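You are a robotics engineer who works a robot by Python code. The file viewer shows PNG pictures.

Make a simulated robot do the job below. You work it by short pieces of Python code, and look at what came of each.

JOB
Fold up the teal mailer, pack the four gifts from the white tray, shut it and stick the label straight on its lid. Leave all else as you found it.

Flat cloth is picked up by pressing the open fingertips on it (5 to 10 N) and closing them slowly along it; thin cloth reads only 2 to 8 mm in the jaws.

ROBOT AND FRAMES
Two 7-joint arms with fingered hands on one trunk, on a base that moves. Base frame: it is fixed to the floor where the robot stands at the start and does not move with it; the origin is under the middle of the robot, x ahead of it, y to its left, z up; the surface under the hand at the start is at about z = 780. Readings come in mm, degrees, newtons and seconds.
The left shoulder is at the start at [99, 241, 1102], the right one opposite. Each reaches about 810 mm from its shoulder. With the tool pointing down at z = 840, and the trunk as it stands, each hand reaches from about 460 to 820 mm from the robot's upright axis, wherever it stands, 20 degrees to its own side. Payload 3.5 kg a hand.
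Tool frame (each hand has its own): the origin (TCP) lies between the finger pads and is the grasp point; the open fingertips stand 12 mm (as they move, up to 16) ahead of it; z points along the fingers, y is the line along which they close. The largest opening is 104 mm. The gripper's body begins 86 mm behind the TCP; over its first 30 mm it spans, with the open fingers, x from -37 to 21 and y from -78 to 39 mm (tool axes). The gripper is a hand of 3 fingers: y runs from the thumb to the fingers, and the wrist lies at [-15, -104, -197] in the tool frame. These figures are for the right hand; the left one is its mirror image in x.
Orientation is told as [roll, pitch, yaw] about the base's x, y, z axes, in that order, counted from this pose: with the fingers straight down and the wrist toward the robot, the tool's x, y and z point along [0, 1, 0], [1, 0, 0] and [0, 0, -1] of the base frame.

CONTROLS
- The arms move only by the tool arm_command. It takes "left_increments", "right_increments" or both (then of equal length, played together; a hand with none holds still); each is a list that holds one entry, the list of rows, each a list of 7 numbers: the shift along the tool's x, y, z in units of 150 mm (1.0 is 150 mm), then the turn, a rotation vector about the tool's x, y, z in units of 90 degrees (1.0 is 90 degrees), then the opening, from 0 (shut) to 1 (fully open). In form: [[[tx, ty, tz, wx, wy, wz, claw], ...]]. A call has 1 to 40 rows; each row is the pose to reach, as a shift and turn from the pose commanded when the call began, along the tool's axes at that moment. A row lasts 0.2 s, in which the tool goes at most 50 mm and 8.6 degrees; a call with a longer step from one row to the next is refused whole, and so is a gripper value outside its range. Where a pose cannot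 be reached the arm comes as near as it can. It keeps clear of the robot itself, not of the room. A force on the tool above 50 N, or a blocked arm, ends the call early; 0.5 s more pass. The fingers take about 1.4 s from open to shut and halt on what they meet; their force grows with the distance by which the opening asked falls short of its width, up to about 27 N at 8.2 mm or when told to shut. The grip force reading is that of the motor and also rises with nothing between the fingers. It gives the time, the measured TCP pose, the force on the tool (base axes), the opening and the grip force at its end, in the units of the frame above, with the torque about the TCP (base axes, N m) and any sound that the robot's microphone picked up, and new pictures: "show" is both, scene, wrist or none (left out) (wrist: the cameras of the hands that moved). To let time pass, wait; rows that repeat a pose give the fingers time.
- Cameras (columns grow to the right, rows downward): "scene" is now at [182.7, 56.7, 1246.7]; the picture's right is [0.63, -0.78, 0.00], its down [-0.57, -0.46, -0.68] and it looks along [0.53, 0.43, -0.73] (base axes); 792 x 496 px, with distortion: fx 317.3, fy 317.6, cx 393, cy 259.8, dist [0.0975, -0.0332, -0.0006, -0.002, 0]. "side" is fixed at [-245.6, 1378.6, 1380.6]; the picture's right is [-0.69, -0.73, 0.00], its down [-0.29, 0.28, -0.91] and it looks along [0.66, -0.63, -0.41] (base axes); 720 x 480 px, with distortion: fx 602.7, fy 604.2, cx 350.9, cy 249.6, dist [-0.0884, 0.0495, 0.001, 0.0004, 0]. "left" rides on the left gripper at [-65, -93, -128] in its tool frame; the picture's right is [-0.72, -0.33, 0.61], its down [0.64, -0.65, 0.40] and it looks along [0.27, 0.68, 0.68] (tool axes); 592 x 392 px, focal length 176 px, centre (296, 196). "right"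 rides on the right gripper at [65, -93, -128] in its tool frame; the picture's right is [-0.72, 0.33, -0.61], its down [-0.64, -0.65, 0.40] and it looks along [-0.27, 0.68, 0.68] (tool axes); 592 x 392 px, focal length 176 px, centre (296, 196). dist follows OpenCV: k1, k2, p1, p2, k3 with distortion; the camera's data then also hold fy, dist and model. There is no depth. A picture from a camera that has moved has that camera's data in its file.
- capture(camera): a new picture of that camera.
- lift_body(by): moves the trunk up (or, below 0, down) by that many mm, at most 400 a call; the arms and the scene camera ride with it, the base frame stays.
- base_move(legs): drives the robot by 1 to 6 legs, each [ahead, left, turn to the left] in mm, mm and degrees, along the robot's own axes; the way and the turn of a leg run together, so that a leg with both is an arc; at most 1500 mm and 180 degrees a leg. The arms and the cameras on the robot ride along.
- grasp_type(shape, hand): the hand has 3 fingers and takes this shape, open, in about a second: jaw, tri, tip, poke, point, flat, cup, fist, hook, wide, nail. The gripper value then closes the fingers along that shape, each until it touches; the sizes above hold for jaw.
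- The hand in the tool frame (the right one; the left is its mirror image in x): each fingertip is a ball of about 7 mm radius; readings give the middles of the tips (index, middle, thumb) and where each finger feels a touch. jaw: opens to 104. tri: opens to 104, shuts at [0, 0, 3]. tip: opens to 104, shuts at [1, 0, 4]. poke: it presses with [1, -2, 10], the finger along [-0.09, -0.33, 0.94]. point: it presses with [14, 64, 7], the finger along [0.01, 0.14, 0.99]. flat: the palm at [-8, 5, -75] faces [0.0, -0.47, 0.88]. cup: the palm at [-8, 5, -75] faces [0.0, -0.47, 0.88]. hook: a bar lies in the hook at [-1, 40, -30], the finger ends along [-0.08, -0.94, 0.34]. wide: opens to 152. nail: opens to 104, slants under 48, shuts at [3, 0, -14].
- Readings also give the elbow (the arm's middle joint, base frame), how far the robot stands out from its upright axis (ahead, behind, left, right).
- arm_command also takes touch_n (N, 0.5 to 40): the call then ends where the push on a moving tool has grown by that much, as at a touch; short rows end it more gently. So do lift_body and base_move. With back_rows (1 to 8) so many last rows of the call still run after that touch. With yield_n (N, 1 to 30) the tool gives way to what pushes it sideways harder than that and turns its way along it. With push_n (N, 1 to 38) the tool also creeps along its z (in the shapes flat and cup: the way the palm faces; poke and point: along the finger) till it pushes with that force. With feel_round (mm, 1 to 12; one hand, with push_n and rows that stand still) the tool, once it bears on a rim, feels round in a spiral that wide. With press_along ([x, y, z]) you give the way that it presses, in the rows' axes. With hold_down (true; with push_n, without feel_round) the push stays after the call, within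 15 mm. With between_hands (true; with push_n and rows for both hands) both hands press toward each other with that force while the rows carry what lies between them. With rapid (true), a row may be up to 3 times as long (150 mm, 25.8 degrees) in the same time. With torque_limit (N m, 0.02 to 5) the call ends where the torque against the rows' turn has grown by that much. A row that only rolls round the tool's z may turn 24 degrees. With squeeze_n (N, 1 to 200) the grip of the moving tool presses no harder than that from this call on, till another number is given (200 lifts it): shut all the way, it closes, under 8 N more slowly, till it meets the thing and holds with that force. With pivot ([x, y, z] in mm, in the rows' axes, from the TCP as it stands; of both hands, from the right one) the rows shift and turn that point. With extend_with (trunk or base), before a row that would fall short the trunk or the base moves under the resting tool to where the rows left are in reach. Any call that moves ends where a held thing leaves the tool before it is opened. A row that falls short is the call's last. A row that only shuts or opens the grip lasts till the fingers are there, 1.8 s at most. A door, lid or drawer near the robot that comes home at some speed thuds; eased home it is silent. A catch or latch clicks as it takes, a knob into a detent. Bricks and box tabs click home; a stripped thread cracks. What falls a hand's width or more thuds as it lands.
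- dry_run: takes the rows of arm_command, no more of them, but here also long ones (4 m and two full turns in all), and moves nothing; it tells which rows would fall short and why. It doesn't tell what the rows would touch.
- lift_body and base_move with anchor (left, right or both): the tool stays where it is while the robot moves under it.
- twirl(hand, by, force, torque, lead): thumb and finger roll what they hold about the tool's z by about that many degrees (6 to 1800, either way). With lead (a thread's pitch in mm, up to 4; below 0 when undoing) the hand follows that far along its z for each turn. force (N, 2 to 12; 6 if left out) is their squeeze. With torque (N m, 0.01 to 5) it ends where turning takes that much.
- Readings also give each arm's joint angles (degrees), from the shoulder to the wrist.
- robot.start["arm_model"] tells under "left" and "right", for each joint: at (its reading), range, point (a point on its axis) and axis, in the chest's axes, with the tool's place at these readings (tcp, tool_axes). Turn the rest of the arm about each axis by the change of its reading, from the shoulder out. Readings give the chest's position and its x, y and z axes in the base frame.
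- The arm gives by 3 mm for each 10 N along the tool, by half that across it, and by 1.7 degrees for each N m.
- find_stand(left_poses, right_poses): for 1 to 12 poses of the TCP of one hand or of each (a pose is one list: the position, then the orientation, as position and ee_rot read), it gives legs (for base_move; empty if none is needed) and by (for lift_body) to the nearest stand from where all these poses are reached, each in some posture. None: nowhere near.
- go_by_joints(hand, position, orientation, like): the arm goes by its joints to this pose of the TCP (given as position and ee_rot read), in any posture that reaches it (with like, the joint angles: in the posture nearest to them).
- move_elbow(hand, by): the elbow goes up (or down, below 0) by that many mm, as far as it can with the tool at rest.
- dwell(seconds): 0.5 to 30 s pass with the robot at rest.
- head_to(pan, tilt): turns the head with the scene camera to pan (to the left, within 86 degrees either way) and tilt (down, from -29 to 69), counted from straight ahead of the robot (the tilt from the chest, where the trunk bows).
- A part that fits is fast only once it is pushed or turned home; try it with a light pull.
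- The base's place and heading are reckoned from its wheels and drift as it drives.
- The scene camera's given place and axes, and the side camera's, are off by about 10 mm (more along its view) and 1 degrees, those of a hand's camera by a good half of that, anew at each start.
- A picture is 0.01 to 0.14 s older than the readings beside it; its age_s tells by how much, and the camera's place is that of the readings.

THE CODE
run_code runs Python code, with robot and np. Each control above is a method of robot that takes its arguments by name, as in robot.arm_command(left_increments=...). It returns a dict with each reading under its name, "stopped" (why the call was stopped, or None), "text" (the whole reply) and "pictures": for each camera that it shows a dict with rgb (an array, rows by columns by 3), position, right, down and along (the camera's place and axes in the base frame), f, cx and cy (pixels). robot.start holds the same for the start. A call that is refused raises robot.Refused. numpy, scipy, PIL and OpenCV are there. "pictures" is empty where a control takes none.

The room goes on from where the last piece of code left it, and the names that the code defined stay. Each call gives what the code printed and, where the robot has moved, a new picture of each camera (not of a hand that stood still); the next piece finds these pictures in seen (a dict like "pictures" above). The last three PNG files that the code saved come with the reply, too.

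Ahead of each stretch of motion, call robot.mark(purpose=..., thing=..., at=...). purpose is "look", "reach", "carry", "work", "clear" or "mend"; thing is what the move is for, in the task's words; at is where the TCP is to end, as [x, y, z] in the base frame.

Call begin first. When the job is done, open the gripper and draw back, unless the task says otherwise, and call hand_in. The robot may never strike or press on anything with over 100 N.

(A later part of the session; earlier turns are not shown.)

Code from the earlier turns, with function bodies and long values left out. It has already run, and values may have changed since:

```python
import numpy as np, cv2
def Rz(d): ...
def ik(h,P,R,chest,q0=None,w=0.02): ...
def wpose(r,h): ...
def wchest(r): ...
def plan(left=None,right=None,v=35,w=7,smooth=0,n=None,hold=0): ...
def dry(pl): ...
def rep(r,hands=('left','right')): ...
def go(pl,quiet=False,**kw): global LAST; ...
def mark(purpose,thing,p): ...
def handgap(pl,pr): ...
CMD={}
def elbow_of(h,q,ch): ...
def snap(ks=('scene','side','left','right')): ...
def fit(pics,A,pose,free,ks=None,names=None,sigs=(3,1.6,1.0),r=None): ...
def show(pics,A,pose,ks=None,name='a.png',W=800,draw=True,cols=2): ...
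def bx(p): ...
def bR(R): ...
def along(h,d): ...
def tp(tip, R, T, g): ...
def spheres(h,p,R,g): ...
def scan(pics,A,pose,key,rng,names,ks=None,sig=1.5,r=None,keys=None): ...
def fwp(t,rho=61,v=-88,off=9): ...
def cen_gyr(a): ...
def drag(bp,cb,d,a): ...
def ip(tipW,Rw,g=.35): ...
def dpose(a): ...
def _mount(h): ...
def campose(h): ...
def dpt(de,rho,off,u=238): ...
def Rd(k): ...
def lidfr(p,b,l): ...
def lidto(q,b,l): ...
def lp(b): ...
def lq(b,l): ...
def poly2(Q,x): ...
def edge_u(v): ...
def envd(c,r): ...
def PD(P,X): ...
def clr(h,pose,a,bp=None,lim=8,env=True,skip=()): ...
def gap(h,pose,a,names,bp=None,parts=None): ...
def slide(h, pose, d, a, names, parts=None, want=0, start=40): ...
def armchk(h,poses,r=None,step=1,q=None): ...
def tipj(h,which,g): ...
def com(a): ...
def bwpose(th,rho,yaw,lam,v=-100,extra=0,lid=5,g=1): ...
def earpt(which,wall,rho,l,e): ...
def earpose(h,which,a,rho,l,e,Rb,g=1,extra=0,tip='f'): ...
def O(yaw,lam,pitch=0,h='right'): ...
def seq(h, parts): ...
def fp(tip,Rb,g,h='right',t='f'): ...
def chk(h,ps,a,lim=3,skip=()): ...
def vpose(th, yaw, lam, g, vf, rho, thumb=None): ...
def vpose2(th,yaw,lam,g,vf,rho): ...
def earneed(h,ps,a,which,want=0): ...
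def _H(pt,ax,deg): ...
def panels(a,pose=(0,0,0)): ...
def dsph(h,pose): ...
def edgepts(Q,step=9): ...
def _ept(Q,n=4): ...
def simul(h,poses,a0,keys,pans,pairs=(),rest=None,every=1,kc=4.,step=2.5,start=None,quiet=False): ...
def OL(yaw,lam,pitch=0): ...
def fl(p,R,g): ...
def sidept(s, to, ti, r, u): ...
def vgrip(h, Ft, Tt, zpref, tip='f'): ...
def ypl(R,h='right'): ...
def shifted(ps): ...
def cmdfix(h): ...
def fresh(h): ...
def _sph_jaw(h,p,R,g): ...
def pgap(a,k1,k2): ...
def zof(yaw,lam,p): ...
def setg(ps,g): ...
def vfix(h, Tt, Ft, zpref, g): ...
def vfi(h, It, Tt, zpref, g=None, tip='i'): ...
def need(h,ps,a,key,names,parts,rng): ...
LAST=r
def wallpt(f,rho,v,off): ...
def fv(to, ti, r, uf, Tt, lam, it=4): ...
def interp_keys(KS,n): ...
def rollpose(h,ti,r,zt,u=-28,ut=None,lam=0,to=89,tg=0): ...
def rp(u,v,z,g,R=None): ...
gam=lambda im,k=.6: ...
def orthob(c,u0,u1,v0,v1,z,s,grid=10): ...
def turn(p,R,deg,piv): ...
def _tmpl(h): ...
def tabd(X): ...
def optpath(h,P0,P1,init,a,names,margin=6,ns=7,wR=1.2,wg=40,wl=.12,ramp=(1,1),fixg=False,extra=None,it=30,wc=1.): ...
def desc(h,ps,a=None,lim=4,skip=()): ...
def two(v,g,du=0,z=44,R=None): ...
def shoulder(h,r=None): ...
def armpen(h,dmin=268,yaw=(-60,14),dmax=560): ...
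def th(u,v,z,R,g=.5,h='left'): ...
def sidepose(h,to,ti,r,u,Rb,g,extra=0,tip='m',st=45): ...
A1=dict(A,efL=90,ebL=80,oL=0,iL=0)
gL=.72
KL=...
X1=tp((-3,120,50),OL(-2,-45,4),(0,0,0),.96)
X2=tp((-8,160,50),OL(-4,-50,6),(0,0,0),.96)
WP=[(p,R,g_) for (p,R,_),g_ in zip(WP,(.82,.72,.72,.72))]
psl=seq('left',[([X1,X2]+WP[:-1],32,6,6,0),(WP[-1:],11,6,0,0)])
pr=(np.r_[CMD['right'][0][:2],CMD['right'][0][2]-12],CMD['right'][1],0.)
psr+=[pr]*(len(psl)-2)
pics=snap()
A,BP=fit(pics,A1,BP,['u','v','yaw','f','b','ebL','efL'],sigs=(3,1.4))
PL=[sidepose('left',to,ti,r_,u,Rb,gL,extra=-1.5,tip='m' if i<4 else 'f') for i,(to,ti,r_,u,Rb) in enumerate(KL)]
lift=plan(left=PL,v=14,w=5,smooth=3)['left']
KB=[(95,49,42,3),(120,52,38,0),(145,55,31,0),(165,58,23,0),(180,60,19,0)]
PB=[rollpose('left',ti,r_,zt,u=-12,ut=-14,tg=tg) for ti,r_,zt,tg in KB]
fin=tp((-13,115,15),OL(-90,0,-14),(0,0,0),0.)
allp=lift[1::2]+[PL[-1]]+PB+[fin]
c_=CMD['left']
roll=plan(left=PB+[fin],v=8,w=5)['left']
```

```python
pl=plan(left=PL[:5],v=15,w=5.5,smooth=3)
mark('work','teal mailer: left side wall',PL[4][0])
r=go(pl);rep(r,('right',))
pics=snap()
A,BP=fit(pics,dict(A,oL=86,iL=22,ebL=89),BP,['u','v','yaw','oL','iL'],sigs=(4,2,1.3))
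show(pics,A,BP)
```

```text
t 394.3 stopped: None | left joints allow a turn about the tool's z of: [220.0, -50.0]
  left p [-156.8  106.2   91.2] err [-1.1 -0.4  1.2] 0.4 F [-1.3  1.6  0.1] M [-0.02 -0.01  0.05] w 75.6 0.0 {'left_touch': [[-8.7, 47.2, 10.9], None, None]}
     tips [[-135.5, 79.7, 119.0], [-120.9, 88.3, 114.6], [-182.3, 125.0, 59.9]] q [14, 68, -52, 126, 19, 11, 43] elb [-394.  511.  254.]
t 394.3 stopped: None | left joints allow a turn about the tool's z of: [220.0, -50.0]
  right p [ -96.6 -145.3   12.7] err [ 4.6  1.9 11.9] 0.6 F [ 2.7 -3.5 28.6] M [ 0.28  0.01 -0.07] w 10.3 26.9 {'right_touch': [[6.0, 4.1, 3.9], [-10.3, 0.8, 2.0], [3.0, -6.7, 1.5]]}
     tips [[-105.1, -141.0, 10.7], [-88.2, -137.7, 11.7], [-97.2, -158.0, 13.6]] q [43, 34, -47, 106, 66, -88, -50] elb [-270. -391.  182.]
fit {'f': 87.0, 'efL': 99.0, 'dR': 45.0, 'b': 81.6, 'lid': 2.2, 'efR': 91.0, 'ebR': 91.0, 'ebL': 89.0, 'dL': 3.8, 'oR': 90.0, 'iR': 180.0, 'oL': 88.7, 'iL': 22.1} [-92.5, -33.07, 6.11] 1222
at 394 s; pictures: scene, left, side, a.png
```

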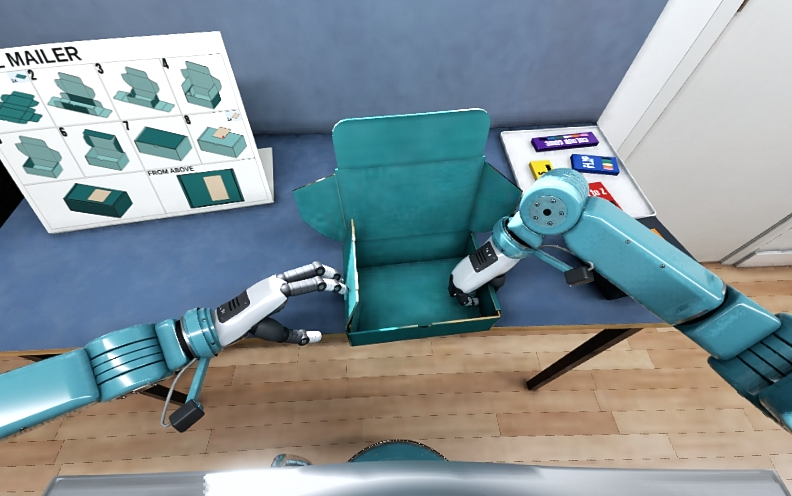

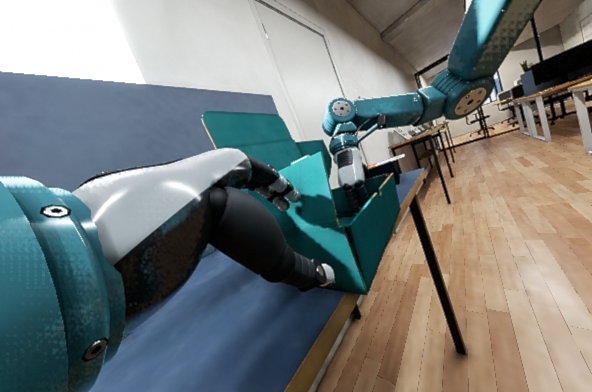

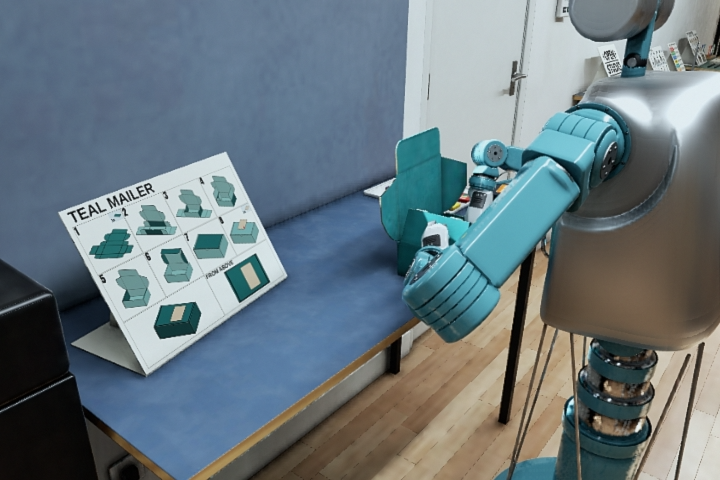

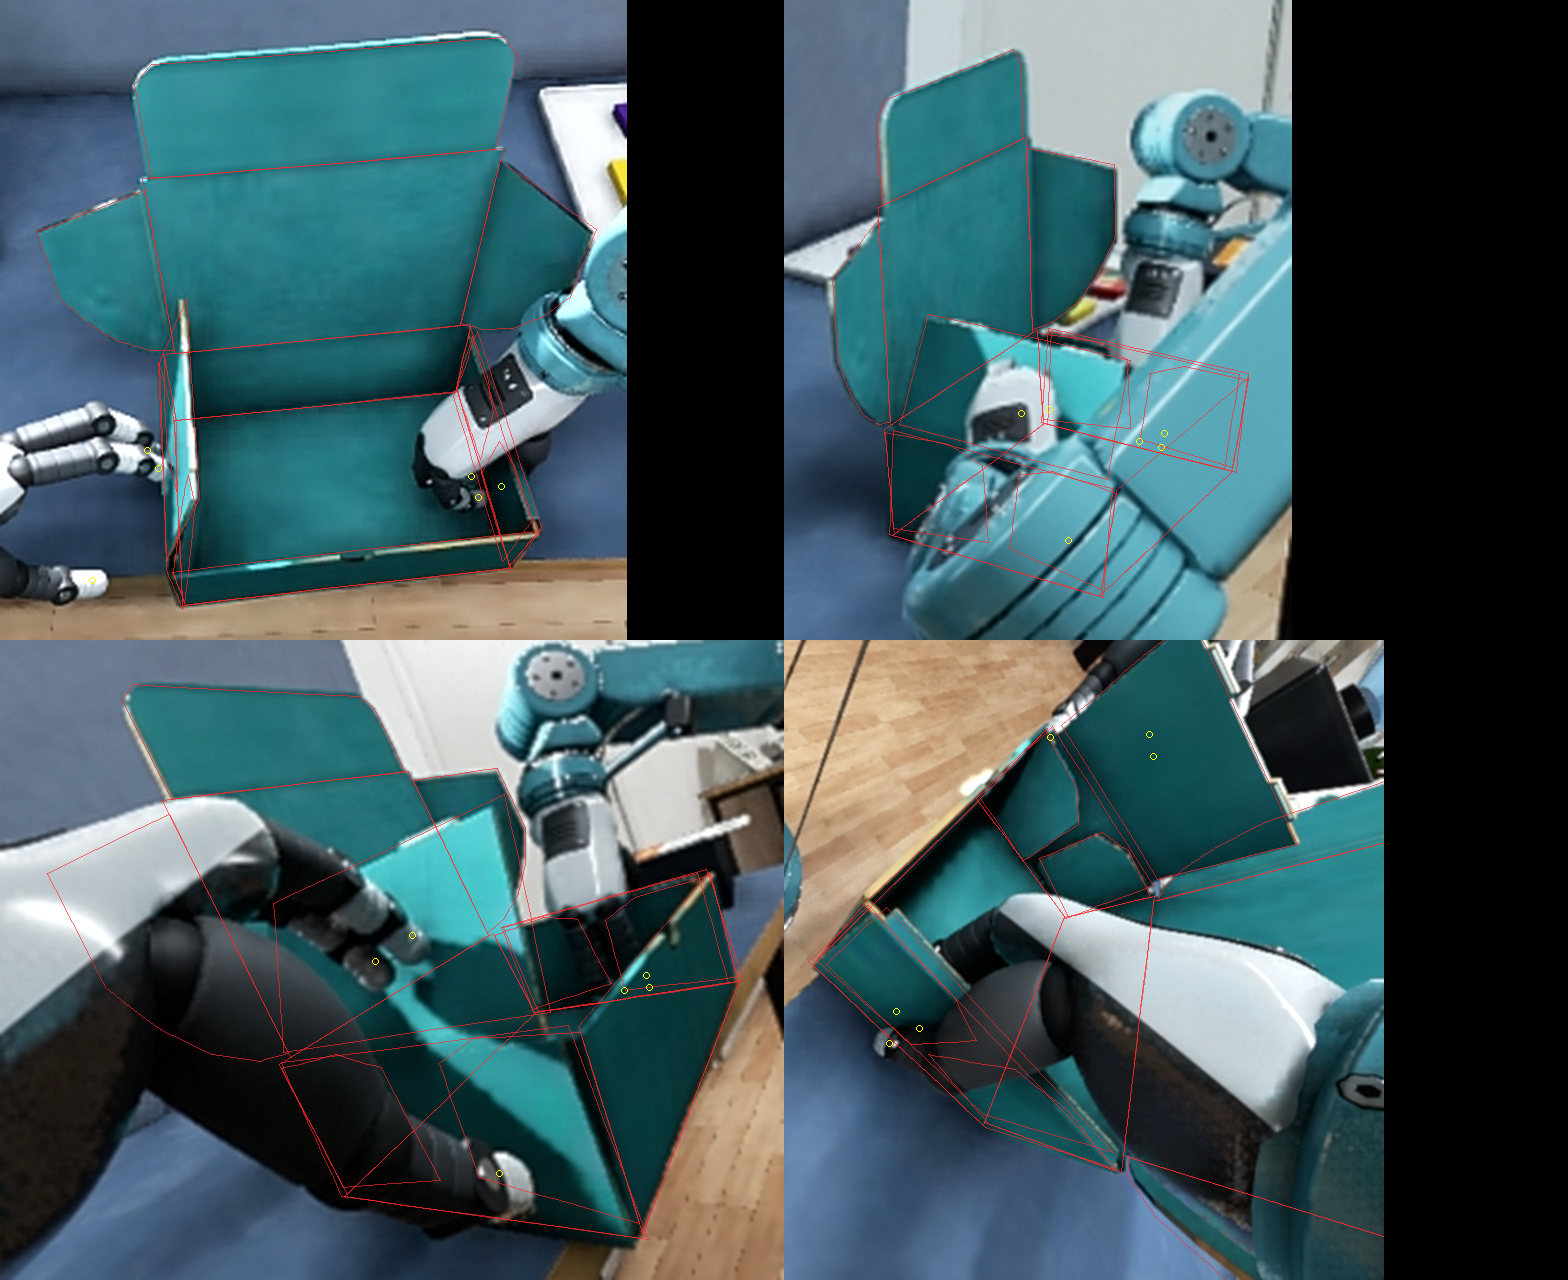

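```python
def trypath(keys,PB_,step=4):
    P_=[sidepose('left',to,ti,r_,u,Rb,gL,extra=-1.5,tip='f') for to,ti,r_,u,Rb in keys]
    ps=plan(left=P_+PB_,v=10,w=4)['left'];armchk('left',ps,step=step);return P_
PB=[rollpose('left',ti,r_,zt,u=-12,ut=-14,tg=tg) for ti,r_,zt,tg in KB]
fin=tp((-13,115,15),OL(-90,0,-14),(0,0,0),0.)
for keys in ([(90,50,36,-18,OL(-42,-12,30)),(90,80,44,-14,OL(-48,0,20)),(90,90,48,-12,OL(-75,0,26))],
             [(90,50,36,-18,OL(-45,0,36)),(90,80,44,-14,OL(-55,15,30)),(90,90,48,-12,OL(-80,10,30))],
             [(90,50,36,-18,OL(-35,-25,25)),(90,80,44,-14,OL(-40,-20,12)),(90,90,48,-12,OL(-75,-5,22))]):
    print('---');P_=trypath(keys,PB[1:]+[fin]);desc('left',P_,lambda i:dict(A,oL=90,iL=keys[i][1]),lim=4)
```

```text
---
0 [-156.  104.   90.] [ 12  67 -49 128  20   7  42] 0.0 elb [-399.  510.  251.] wr [-240.  301.  155.] env 125 table
4 [-155.   84.   94.] [  4  56 -38 141  11 -27  40] 1.4 elb [-420.  480.  202.] wr [-267.  246.  198.] env 176 table
5 [-154.   79.   93.] [  3  51 -36 141  15 -33  32] 8.8 elb [-424.  464.  182.] wr [-264.  235.  200.] env 177 table
6 [-152.   75.   91.] [  3  45 -34 141  20 -40  22] 12.1 elb [-425.  443.  162.] wr [-258.  223.  206.] env 180 table
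7 [-150.   70.   89.] [  3  38 -31 141  22 -49  14] 14.3 elb [-428.  415.  139.] wr [-252.  210.  214.] env 184 table
8 [-149.   66.   86.] [  3  31 -30 141  22 -58   7] 15.2 elb [-428.  383.  120.] wr [-248.  195.  222.] env 188 table
9 [-146.   64.   84.] [  3  29 -29 141  24 -61   2] 10.6 elb [-429.  373.  115.] wr [-245.  194.  226.] env 188 table
10 [-144.   65.   82.] [  3  31 -27 141  28 -59  -1] 2.7 elb [-428.  383.  120.] wr [-242.  202.  226.] env 188 table
12 [-138.   66.   79.] [  7  36 -28 137  41 -53  -8] 0.0 elb [-411.  408.  136.] wr [-222.  219.  219.] env 177 table
16 [-127.   68.   69.] [ 16  42 -32 125  70 -47 -33] 0.0 elb [-371.  431.  158.] wr [-169.  242.  202.] env 151 table
20 [-117.   63.   49.] [ 27  38 -38 115  79 -58 -45] 0.0 elb [-326.  413.  160.] wr [-121.  228.  200.] env 141 table
24 [-118.   76.   25.] [ 35  36 -45 115  66 -70 -33] 0.0 elb [-297.  399.  165.] wr [-114.  193.  215.] env 147 table
28 [-118.   80.   16.] [ 42  30 -52 113  56 -84 -23] 0.0 elb [-262.  368.  169.] wr [-109.  142.  231.] env 145 table
29 [-118.   80.   15.] [ 43  29 -53 112  55 -86 -22] 0.0 elb [-257.  363.  169.] wr [-108.  135.  232.] env 144 table
0 [-49, 119, 94] 0.72 (-42, 30, -12) [[-24, 88, 115], [-12, 99, 111], [-78, 144, 69]] {'finger/iL': -1.5}
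1 [-45, 102, 86] 0.72 (-48, 20, 0) [[-20, 66, 98], [-8, 77, 97], [-73, 133, 68]] {'finger/iL': -1.5}
2 [-25, 105, 72] 0.72 (-75, 26, 0) [[-20, 63, 89], [-4, 68, 88], [-35, 143, 50]] {'finger/iL': -1.5}
---
0 [-156.  105.   90.] [ 12  67 -49 128  19   8  41] 0.0 elb [-400.  510.  251.] wr [-240.  303.  151.] env 122 table
4 [-153.   91.   90.] [ -5  54 -33 139   7 -17  35] 0.0 elb [-448.  476.  198.] wr [-276.  256.  177.] env 163 table
6 [-152.   83.   91.] [ -9  45 -31 141   2 -26  26] 5.1 elb [-472.  443.  166.] wr [-290.  231.  180.] env 173 table
7 [-151.   80.   90.] [-12  38 -28 141   4 -29  15] 8.9 elb [-490.  416.  148.] wr [-294.  219.  179.] env 175 table
8 [-149.   75.   87.] [-13  32 -27 141   8 -33   4] 9.0 elb [-498.  393.  135.] wr [-292.  208.  181.] env 176 table
9 [-146.   71.   83.] [-13  27 -26 141  10 -37  -6] 8.6 elb [-507.  365.  123.] wr [-292.  198.  184.] env 178 table
10 [-144.   67.   80.] [-14  21 -25 141  11 -41 -15] 7.4 elb [-515.  338.  114.] wr [-291.  187.  187.] env 180 table
11 [-141.   66.   78.] [-13  21 -24 141  16 -44 -19] 3.9 elb [-507.  341.  113.] wr [-284.  191.  191.] env 179 table
12 [-139.   66.   77.] [ -9  26 -24 141  22 -44 -20] 0.0 elb [-489.  361.  117.] wr [-273.  201.  194.] env 176 table
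16 [-129.   68.   72.] [  5  41 -29 132  52 -38 -30] 0.0 elb [-417.  428.  150.] wr [-218.  236.  190.] env 151 table
20 [-121.   65.   61.] [ 20  42 -35 121  77 -47 -45] 0.0 elb [-357.  432.  163.] wr [-155.  241.  194.] env 142 table
24 [-117.   64.   44.] [ 31  39 -41 116  75 -60 -40] 0.0 elb [-314.  414.  166.] wr [-119.  217.  207.] env 146 table
28 [-119.   80.   21.] [ 38  36 -48 115  64 -72 -30] 0.0 elb [-285.  398.  171.] wr [-112.  183.  219.] env 149 table
32 [-118.   80.   15.] [ 44  29 -55 112  55 -85 -21] 0.0 elb [-254.  367.  174.] wr [-108.  135.  232.] env 146 table
0 [-47, 120, 91] 0.72 (-45, 36, 0) [[-24, 88, 114], [-12, 100, 114], [-72, 144, 62]] {'finger/iL': -1.5}
1 [-40, 103, 79] 0.72 (-55, 30, 15) [[-20, 67, 97], [-8, 78, 101], [-61, 135, 55]] {'finger/iL': -1.5}
2 [-22, 105, 70] 0.72 (-80, 30, 10) [[-20, 63, 89], [-4, 68, 91], [-28, 142, 45]] {'finger/iL': -1.5}
---
0 [-156.  104.   91.] [ 14  67 -50 128  20   8  43] 0.0 elb [-396.  511.  253.] wr [-239.  302.  154.] env 123 table
4 [-157.   80.   96.] [  9  59 -42 140  18 -26  48] 0.0 elb [-404.  488.  214.] wr [-256.  251.  202.] env 174 table
5 [-157.   75.   96.] [ 12  56 -42 141  21 -33  46] 2.3 elb [-396.  480.  205.] wr [-252.  240.  212.] env 182 table
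6 [-155.   71.   95.] [ 17  54 -44 141  26 -40  44] 2.8 elb [-379.  474.  199.] wr [-241.  231.  223.] env 189 table
8 [-152.   62.   93.] [ 25  50 -47 141  32 -53  42] 0.0 elb [-347.  456.  190.] wr [-225.  210.  245.] env 200 table
12 [-142.   65.   86.] [ 32  53 -53 135  45 -43  23] 0.0 elb [-331.  469.  212.] wr [-199.  223.  234.] env 189 table
16 [-132.   69.   79.] [ 40  56 -60 128  64 -33  -4] 0.0 elb [-314.  476.  234.] wr [-170.  237.  221.] env 174 table
20 [-120.   64.   60.] [ 45  52 -63 118  88 -35 -40] 0.0 elb [-296.  462.  228.] wr [-132.  237.  201.] env 153 table
24 [-117.   66.   38.] [ 51  47 -67 116  78 -47 -31] 0.0 elb [-268.  442.  227.] wr [-118.  206.  212.] env 164 table
28 [-118.   80.   19.] [ 56  41 -71 114  68 -61 -19] 0.0 elb [-240.  418.  229.] wr [-111.  169.  224.] env 176 table
31 [-118.   80.   15.] [ 60  36 -75 112  63 -71 -13] 0.0 elb [-218.  392.  230.] wr [-108.  135.  232.] env 183 table
0 [-53, 116, 97] 0.72 (-35, 25, -25) [[-24, 87, 115], [-12, 98, 108], [-87, 138, 76]] {'finger/iL': -1.5}
1 [-49, 100, 93] 0.72 (-40, 12, -20) [[-20, 66, 101], [-8, 78, 95], [-83, 127, 81]] {'thumb/oL': 3.1, 'finger/iL': -1.5}
2 [-25, 106, 76] 0.72 (-75, 22, -5) [[-20, 64, 90], [-4, 67, 88], [-36, 146, 57]] {'finger/iL': -1.5}
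at 394 s; pictures: none, as the robot has not moved
```

```python
def ikrun(h,ps,q=None):
    q=np.array(LAST[h+'_joint angles']) if q is None else q;ch=wchest(LAST);Q=[];E=[];Z=[]
    for p,R,g in ps:
        q,e=ik(h,p,R,ch,q);Q.append(q);E.append(e);Z.append(elbow_of(h,q,ch)[2])
    return np.array(Q),np.array(E),np.array(Z)
res_=[]
import itertools
for y1,l1,p1,y2,l2,p2 in itertools.product((-46,-54),(-22,-12),(30,35),(-56,-66),(-14,-3),(22,29)):
    keys=[(90,50,36,-18,OL(y1,l1,p1)),(90,80,44,-14,OL(y2,l2,p2)),(90,90,48,-12,OL(-80,0,30))]
    P_=[tp(sidept(1,to,ti,r_,u)[0]+7*sidept(1,to,ti,r_,u)[1],Rb,tipj('left','f',gL),gL) for to,ti,r_,u,Rb in keys]
    Q,E,Z=ikrun('left',plan(left=P_+PB[1:3],v=14,w=6)['left'])
    res_.append((round(E.max(),1),round(Q[:,3].max()),round(Q[-1,5]),round(Z[-1]),round(np.abs(np.diff(Q,axis=0)).max()),(y1,l1,p1,y2,l2,p2)))
for x in sorted(res_,key=lambda x:(x[0]>.3 or x[1]>139,x[3]))[:12]:print(x)
```

```text
(np.float64(0.0), 138, -40, 253, 25, (-46, -12, 35, -66, -3, 22))
(np.float64(0.0), 138, -39, 256, 26, (-46, -12, 35, -56, -14, 22))
(np.float64(0.0), 137, -39, 258, 19, (-46, -12, 35, -66, -14, 22))
(np.float64(0.1), 137, -38, 261, 47, (-46, -12, 35, -66, -14, 29))
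(np.float64(0.1), 135, -34, 274, 41, (-46, -22, 30, -66, -3, 22))
(np.float64(0.1), 135, -31, 288, 26, (-54, -12, 30, -66, -14, 22))
(np.float64(0.0), 127, 1, 405, 17, (-54, -22, 35, -66, -14, 29))
(np.float64(0.0), 131, 1, 406, 19, (-46, -22, 35, -66, -14, 29))
(np.float64(0.0), 133, 1, 406, 20, (-54, -22, 30, -56, -14, 22))
(np.float64(0.0), 131, 1, 406, 18, (-54, -22, 30, -56, -14, 29))
(np.float64(0.0), 137, 1, 406, 18, (-54, -22, 30, -56, -3, 29))
(np.float64(0.0), 130, 1, 406, 19, (-54, -22, 30, -66, -14, 22))
at 394 s; pictures: none, as the robot has not moved
```

```python
keys=[(90,50,36,-18,OL(-45,-12,33)),(90,80,44,-14,OL(-62,-8,22)),(90,92,48,-12,OL(-80,0,31))]
P_=[sidepose('left',to,ti,r_,u,Rb,gL,extra=-1.5,tip='f') for to,ti,r_,u,Rb in keys]
desc('left',P_,lambda i:dict(A,oL=90,iL=keys[i][1]),lim=5)
pl=plan(left=P_,v=9,w=4.5,smooth=2);Q,E,Z=ikrun('left',pl['left']);print(len(Q),np.round(Q[-1]),E.max(),Q[:,3].max())
mark('work','teal mailer: left side wall',P_[-1][0])
r=go(pl)
pics=snap()
A,BP=fit(pics,dict(A,oL=89,iL=94),BP,['u','v','yaw','oL','iL'],sigs=(3,1.3))
show(pics,A,BP)
```

```text
0 [-47, 120, 92] 0.72 (-45, 33, -12) [[-25, 88, 114], [-11, 98, 111], [-74, 146, 65]] {'finger/iL': -1.5}
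1 [-36, 109, 84] 0.72 (-62, 22, -8) [[-22, 68, 98], [-6, 75, 95], [-55, 145, 65]] {'finger/iL': -1.5}
2 [-21, 104, 67] 0.72 (-80, 31, 0) [[-20, 64, 87], [-4, 67, 87], [-28, 141, 41]] {'finger/iL': -1.5}
14 [ 46.  59. -73. 121.  96. -16. -47.] 0.039848079468083296 139.94923172297788
t 397.6 stopped: None | left joints allow a turn about the tool's z of: [260.0, 0.0]
  left p [-127.2   67.7   68.9] err [-2.2 -0.8  2. ] 0.4 F [-0.2  0.4  2.4] M [-0.1  -0.06  0.01] w 76.2 0.1 {'left_touch': [None, [9.6, 44.6, 12.0], None]}
     tips [[-122.4, 28.6, 89.3], [-105.1, 32.3, 89.4], [-137.1, 102.7, 43.2]] q [53, 60, -81, 122, 99, -12, -48] elb [-302.  487.  265.]
fit {'f': 87.0, 'efL': 99.0, 'dR': 45.0, 'b': 81.6, 'lid': 2.2, 'efR': 91.0, 'ebR': 91.0, 'ebL': 89.0, 'dL': 3.8, 'oR': 90.0, 'iR': 180.0, 'oL': 89.3, 'iL': 92.3} [-91.99, -32.41, 5.99] 1181
at 398 s; pictures: scene, left, side, a.png
```

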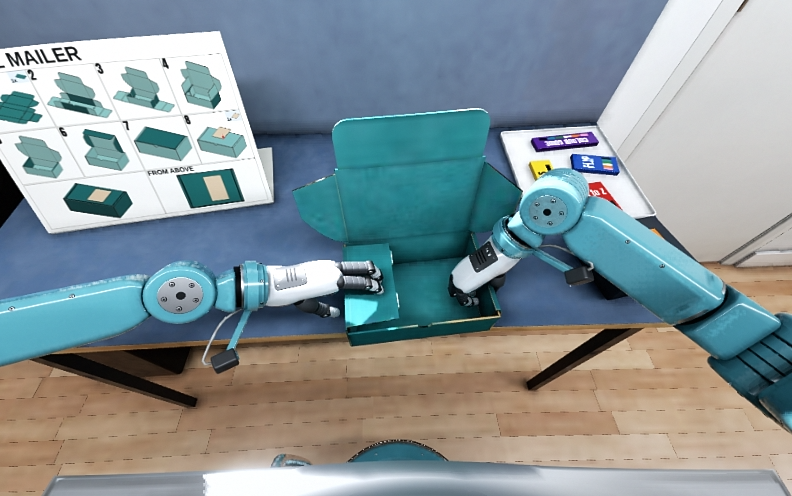

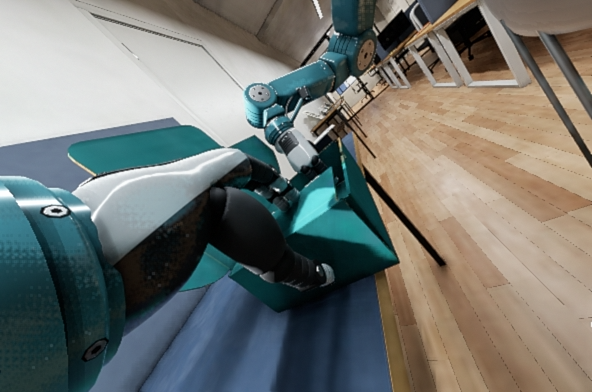

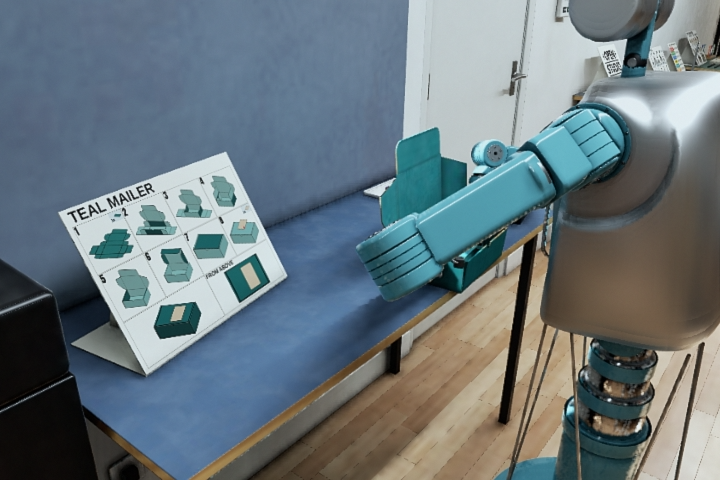

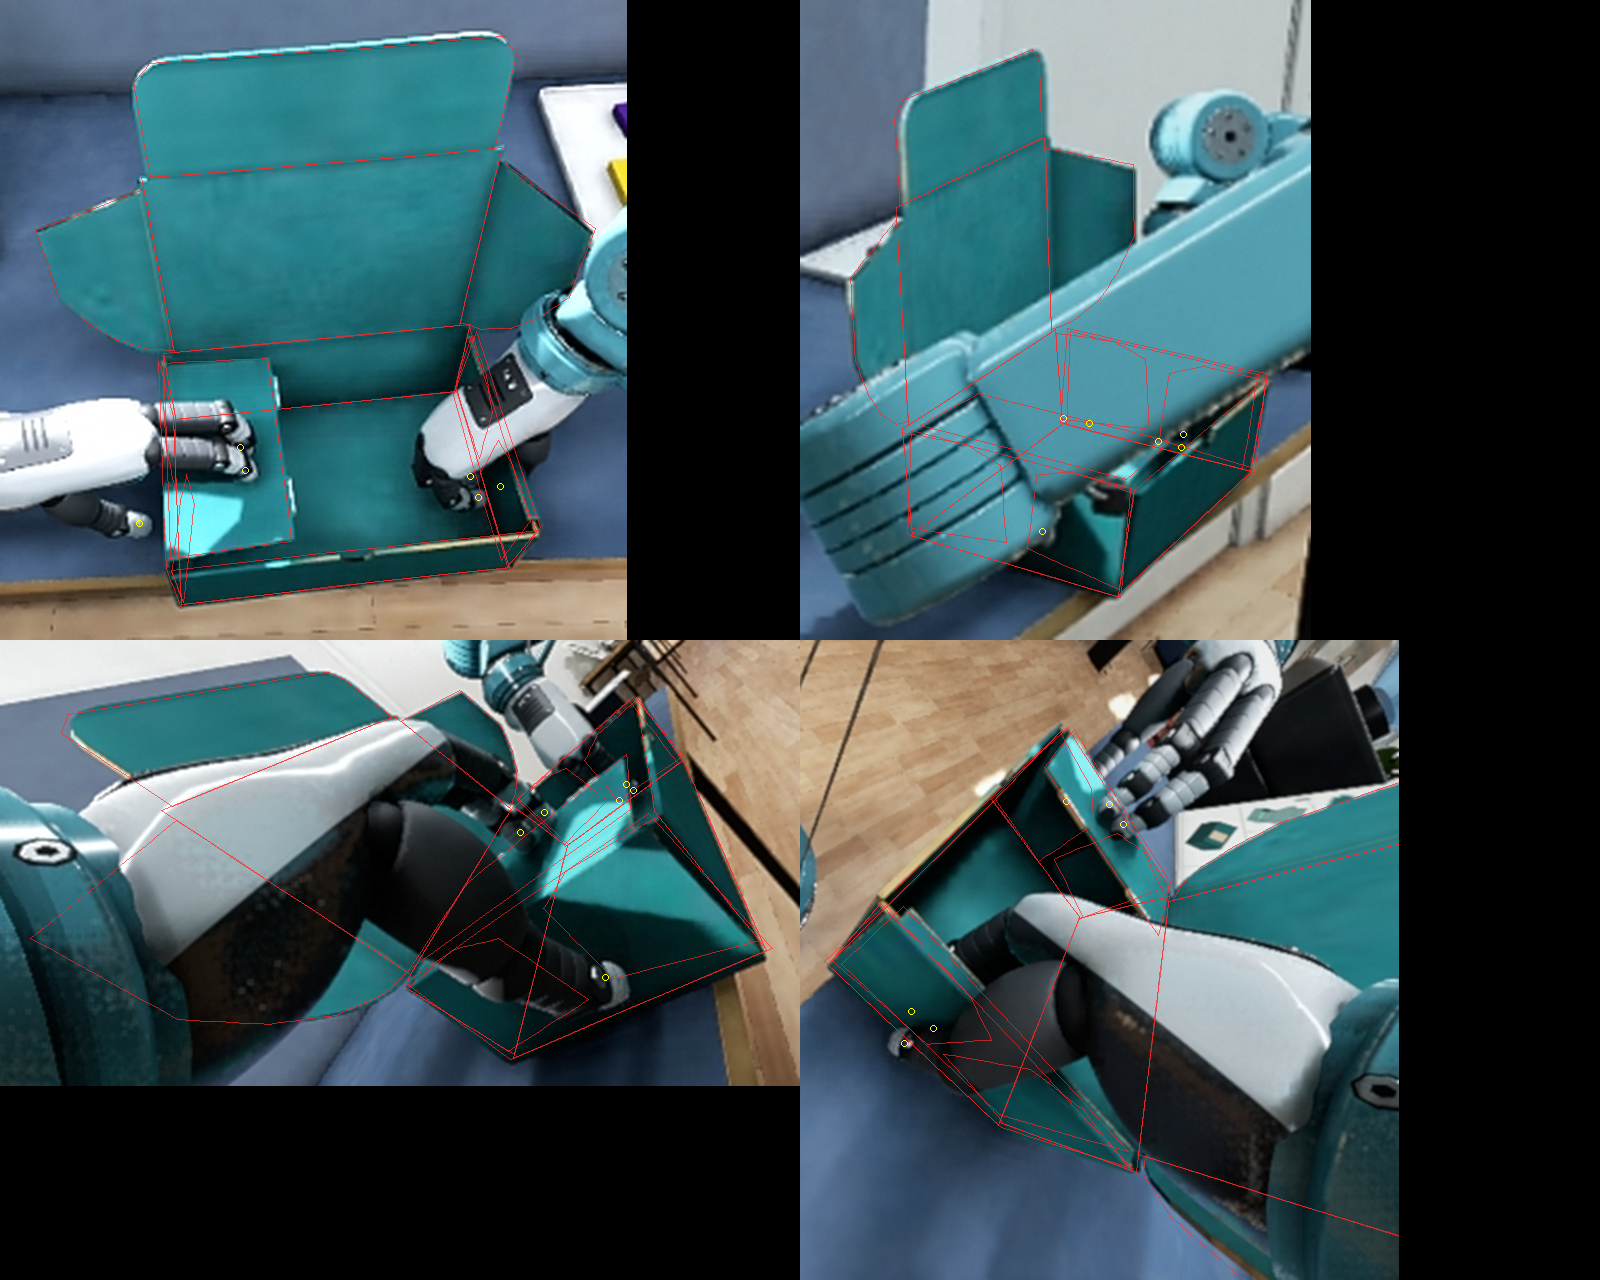

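```python
KB=[(104,50,42,2),(122,52,38,0),(143,55,31,0),(162,57,24,0)]
PB=[rollpose('left',ti,r_,zt,u=-12,ut=ut,tg=tg) for (ti,r_,zt,tg),ut in zip(KB,(-20,-16,-15,-14))]
desc('left',PB,lambda i:dict(A,oL=89,iL=KB[i][0],efL=90,ebL=90),lim=3)
pl=plan(left=[(p,R,g_-.01) for p,R,g_ in PB],v=5,w=4);Q,E,Z=ikrun('left',pl['left']);print(len(Q),np.round(Q[-1]),E.max(),Z[-1])
mark('work','teal mailer: left side wall',PB[-1][0])
r=go(pl,squeeze_n=10)
pics=snap()
A,BP=fit(pics,dict(A,oL=89,iL=155),BP,['u','v','yaw','oL','iL'],sigs=(3,1.3))
show(pics,A,BP)
```

```text
0 [-17, 98, 63] 0.57 (-85, 30, 1) [[-20, 63, 78], [-4, 65, 78], [-20, 129, 42]] {'thumb/oL': 2.3, 'finger/iL': -0.1}
1 [-15, 97, 52] 0.49 (-89, 21, 1) [[-20, 65, 61], [-3, 65, 61], [-16, 127, 38]] {'thumb/efL': 3.0, 'thumb/oL': 0.3, 'finger/iL': -0.0}
2 [-15, 100, 39] 0.38 (-89, 12, 1) [[-20, 73, 42], [-3, 73, 41], [-15, 127, 31]] {'thumb/efL': 2.8, 'thumb/oL': 0.3, 'finger/iL': 0.1}
3 [-14, 107, 29] 0.24 (-91, 7, 0) [[-20, 87, 28], [-3, 87, 28], [-14, 126, 24]] {'thumb/efL': 2.7, 'thumb/oL': 0.3, 'finger/iL': 0.0}
11 [ 66.  48. -86. 115.  79. -39. -26.] 0.007304369069196684 270.30856504234106
t 400.9 stopped: None | left joints allow a turn about the tool's z of: [190.0, -110.0]
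  left p [-118.1   70.1   30.4] err [-0.8 -2.2  1.4] 0.3 F [-0.1 -2.   0.2] M [-0.01  0.    0.  ] w 36.6 7.9 {'left_touch': [[-6.3, 17.4, 4.9], None, [-0.1, -14.8, 3.5]]}
     tips [[-122.3, 44.5, 28.6], [-104.5, 45.4, 30.4], [-121.4, 91.5, 25.5]] q [69, 49, -89, 115, 80, -37, -25] elb [-234.  444.  276.]
fit {'f': 87.0, 'efL': 99.0, 'dR': 45.0, 'b': 81.6, 'lid': 2.2, 'efR': 91.0, 'ebR': 91.0, 'ebL': 89.0, 'dL': 3.8, 'oR': 90.0, 'iR': 180.0, 'oL': 85.6, 'iL': 160.7} [-91.66, -33.02, 6.25] 1175
at 402 s; pictures: scene, left, side, a.png
```

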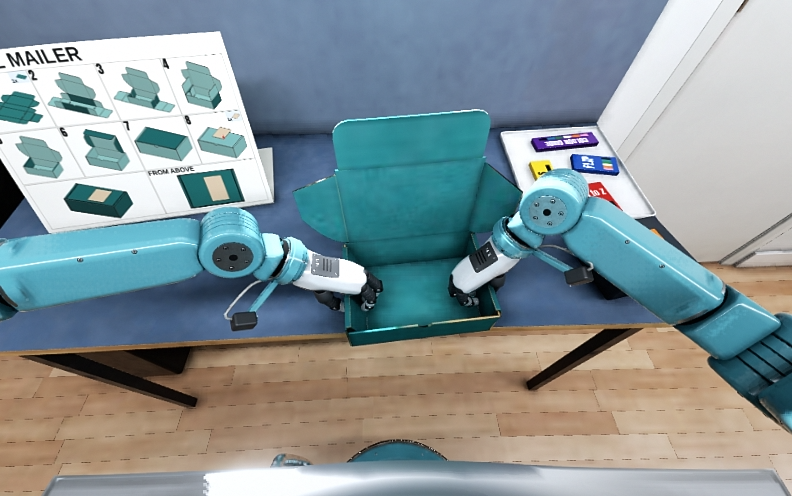

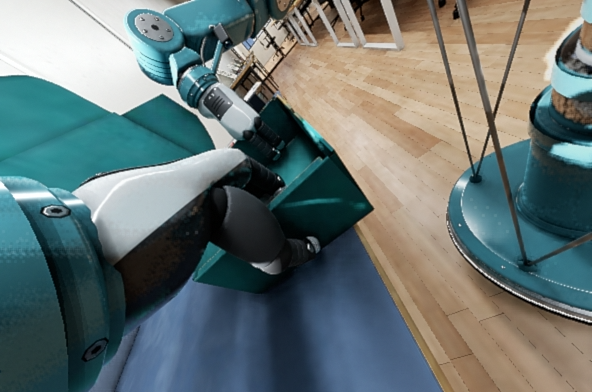

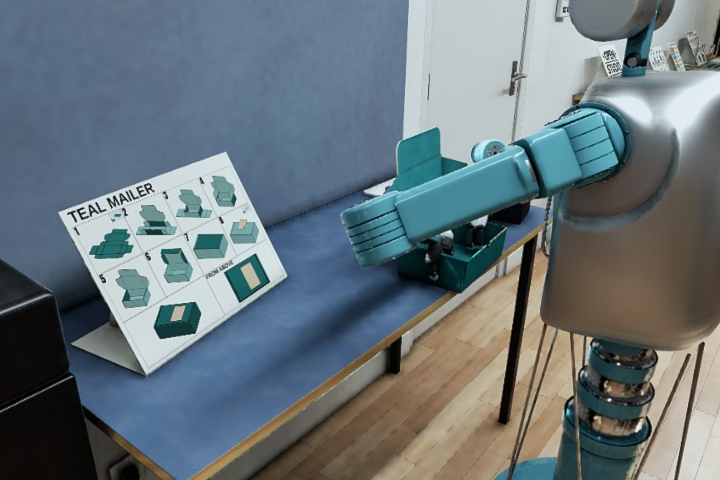

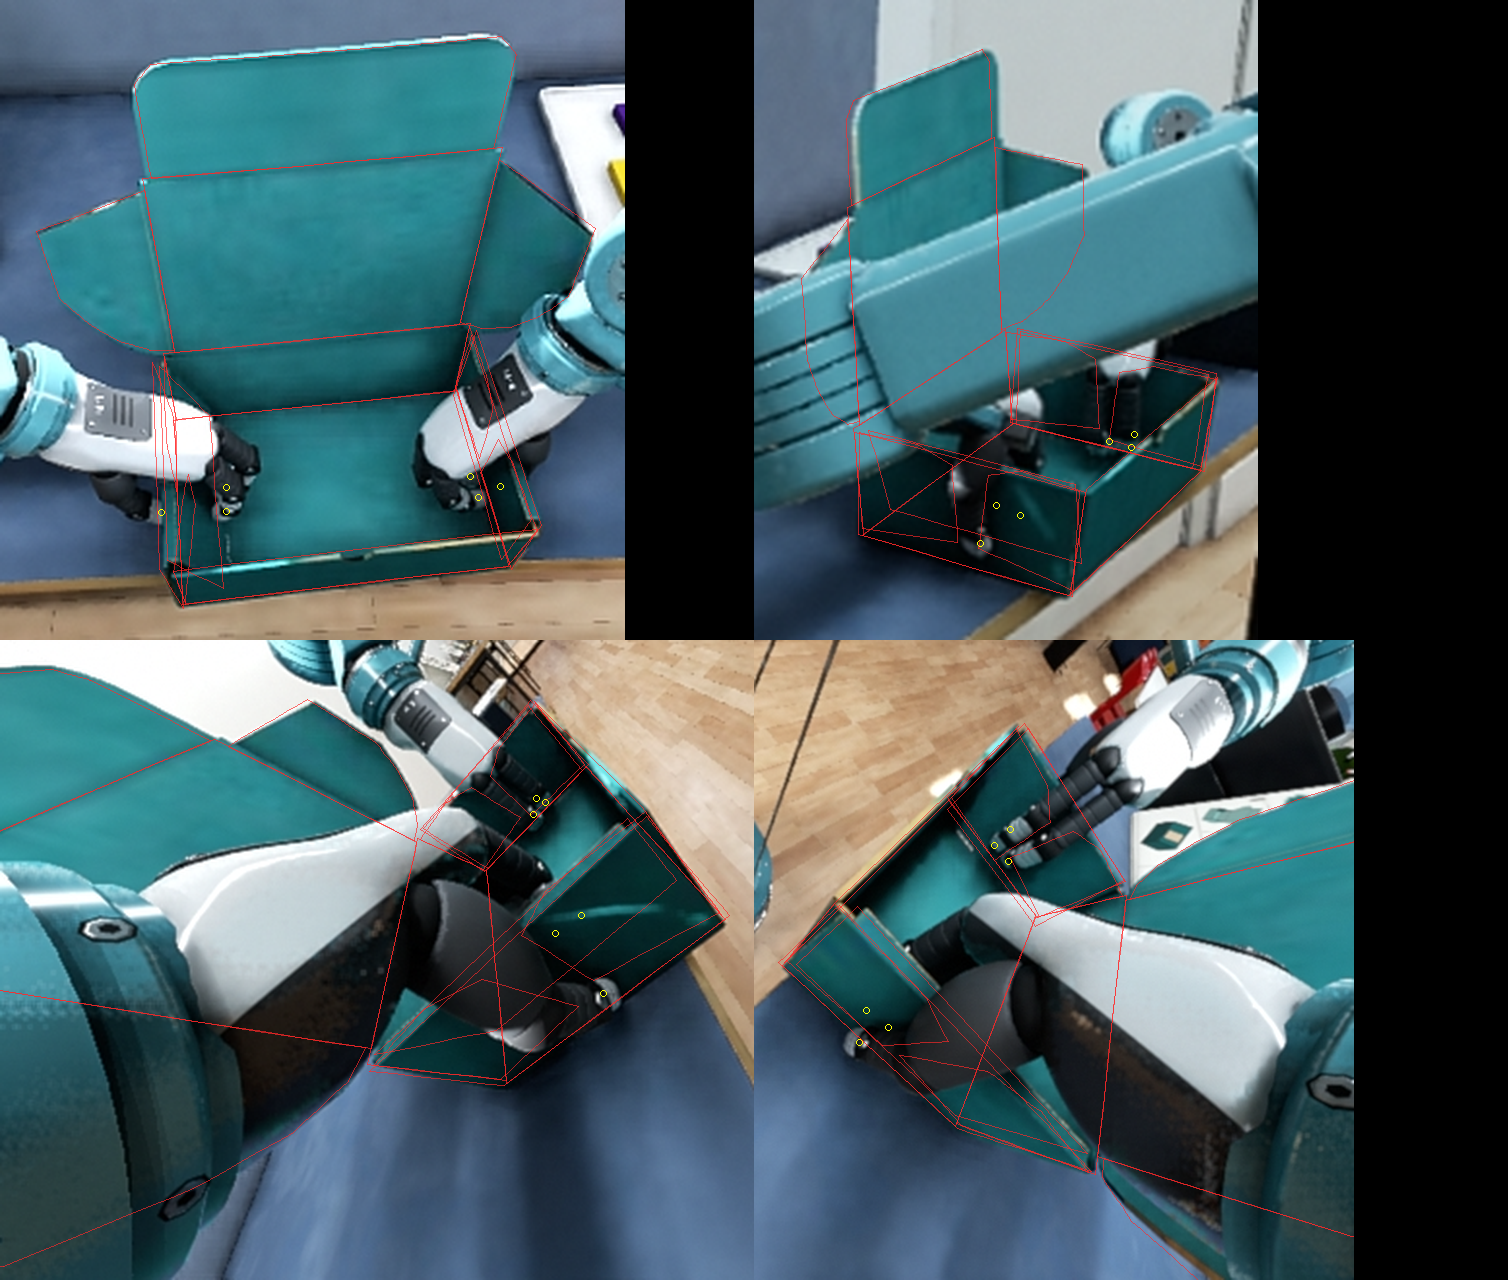

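```python
R0_=bR(OL(-90,0,4))
w1=[(bx((-14,108,22)),R0_,.2),(bx((-14,115.5,20)),R0_,0.)]
mark('work','teal mailer: left side wall tabs',w1[-1][0])
r=go(plan(left=w1,n=6,hold=3),squeeze_n=200)
if 'click' not in r['text'] or r['text'].count('click')<2:
    if r['left_grip_width']<16:
        p0=CMD['left'][0];tgt=(p0+Rz(BP[2])@np.array([0,-1.5,0.]),bR(OL(-90,0,-14)),0.)
        r=go(plan(left=[tgt],n=4,hold=4),squeeze_n=200,push_n=34,press_along=along('left',(0,0,-1)))
pics=snap()
A,BP=fit(pics,dict(A,oL=90,iL=179,efL=90,ebL=90),BP,['u','v','yaw','f','b'],sigs=(2,1.3))
show(pics,A,BP,draw=False)
```

```text
t 404.0 stopped: None | left joints allow a turn about the tool's z of: [180.0, -110.0]
  left p [-118.2   80.9   23.9] err [-0.   0.6  3.9] 0.4 F [-2.1  5.7 11. ] M [-0.01  0.02  0.03] w 15.6 27.2 {'left_mean force': [-1.27, 1.13, 12.09], 'left_touch': [[-5.4, 5.0, 2.3], [10.9, 5.5, 0.3], [-1.4, -3.8, 0.1]]}
     tips [[-122.1, 71.7, 22.2], [-105.8, 71.4, 23.8], [-120.6, 89.3, 23.2]] q [69, 49, -89, 115, 77, -40, -21] elb [-235.  444.  280.]
t 405.8 stopped: None | left joints allow a turn about the tool's z of: [170.0, -90.0]
  left p [-117.4   77.6   12.3] err [0. 0. 0.] 0.0 F [-0.6  0.1 34.8] M [-0.15  0.13  0.12] w 14.6 26.9 {'left_mean force': [-1.77, 1.44, 31.49], 'left_touch': [[-6.3, 1.5, 3.1], [9.1, 0.5, -0.5], [-1.0, -8.5, 0.6]]}
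     tips [[-124.3, 72.4, 11.6], [-106.7, 71.6, 12.0], [-120.4, 91.3, 13.1]] q [74, 37, -92, 112, 68, -58, -7] elb [-192.  396.  277.]
fit {'f': 88.6, 'efL': 90.0, 'dR': 45.0, 'b': 81.5, 'lid': 2.2, 'efR': 91.0, 'ebR': 91.0, 'ebL': 90.0, 'dL': 3.8, 'oR': 90.0, 'iR': 180.0, 'oL': 90.0, 'iL': 179.0} [-91.66, -32.2, 6.0] 1186
at 406 s; pictures: scene, left, side, a.png
```

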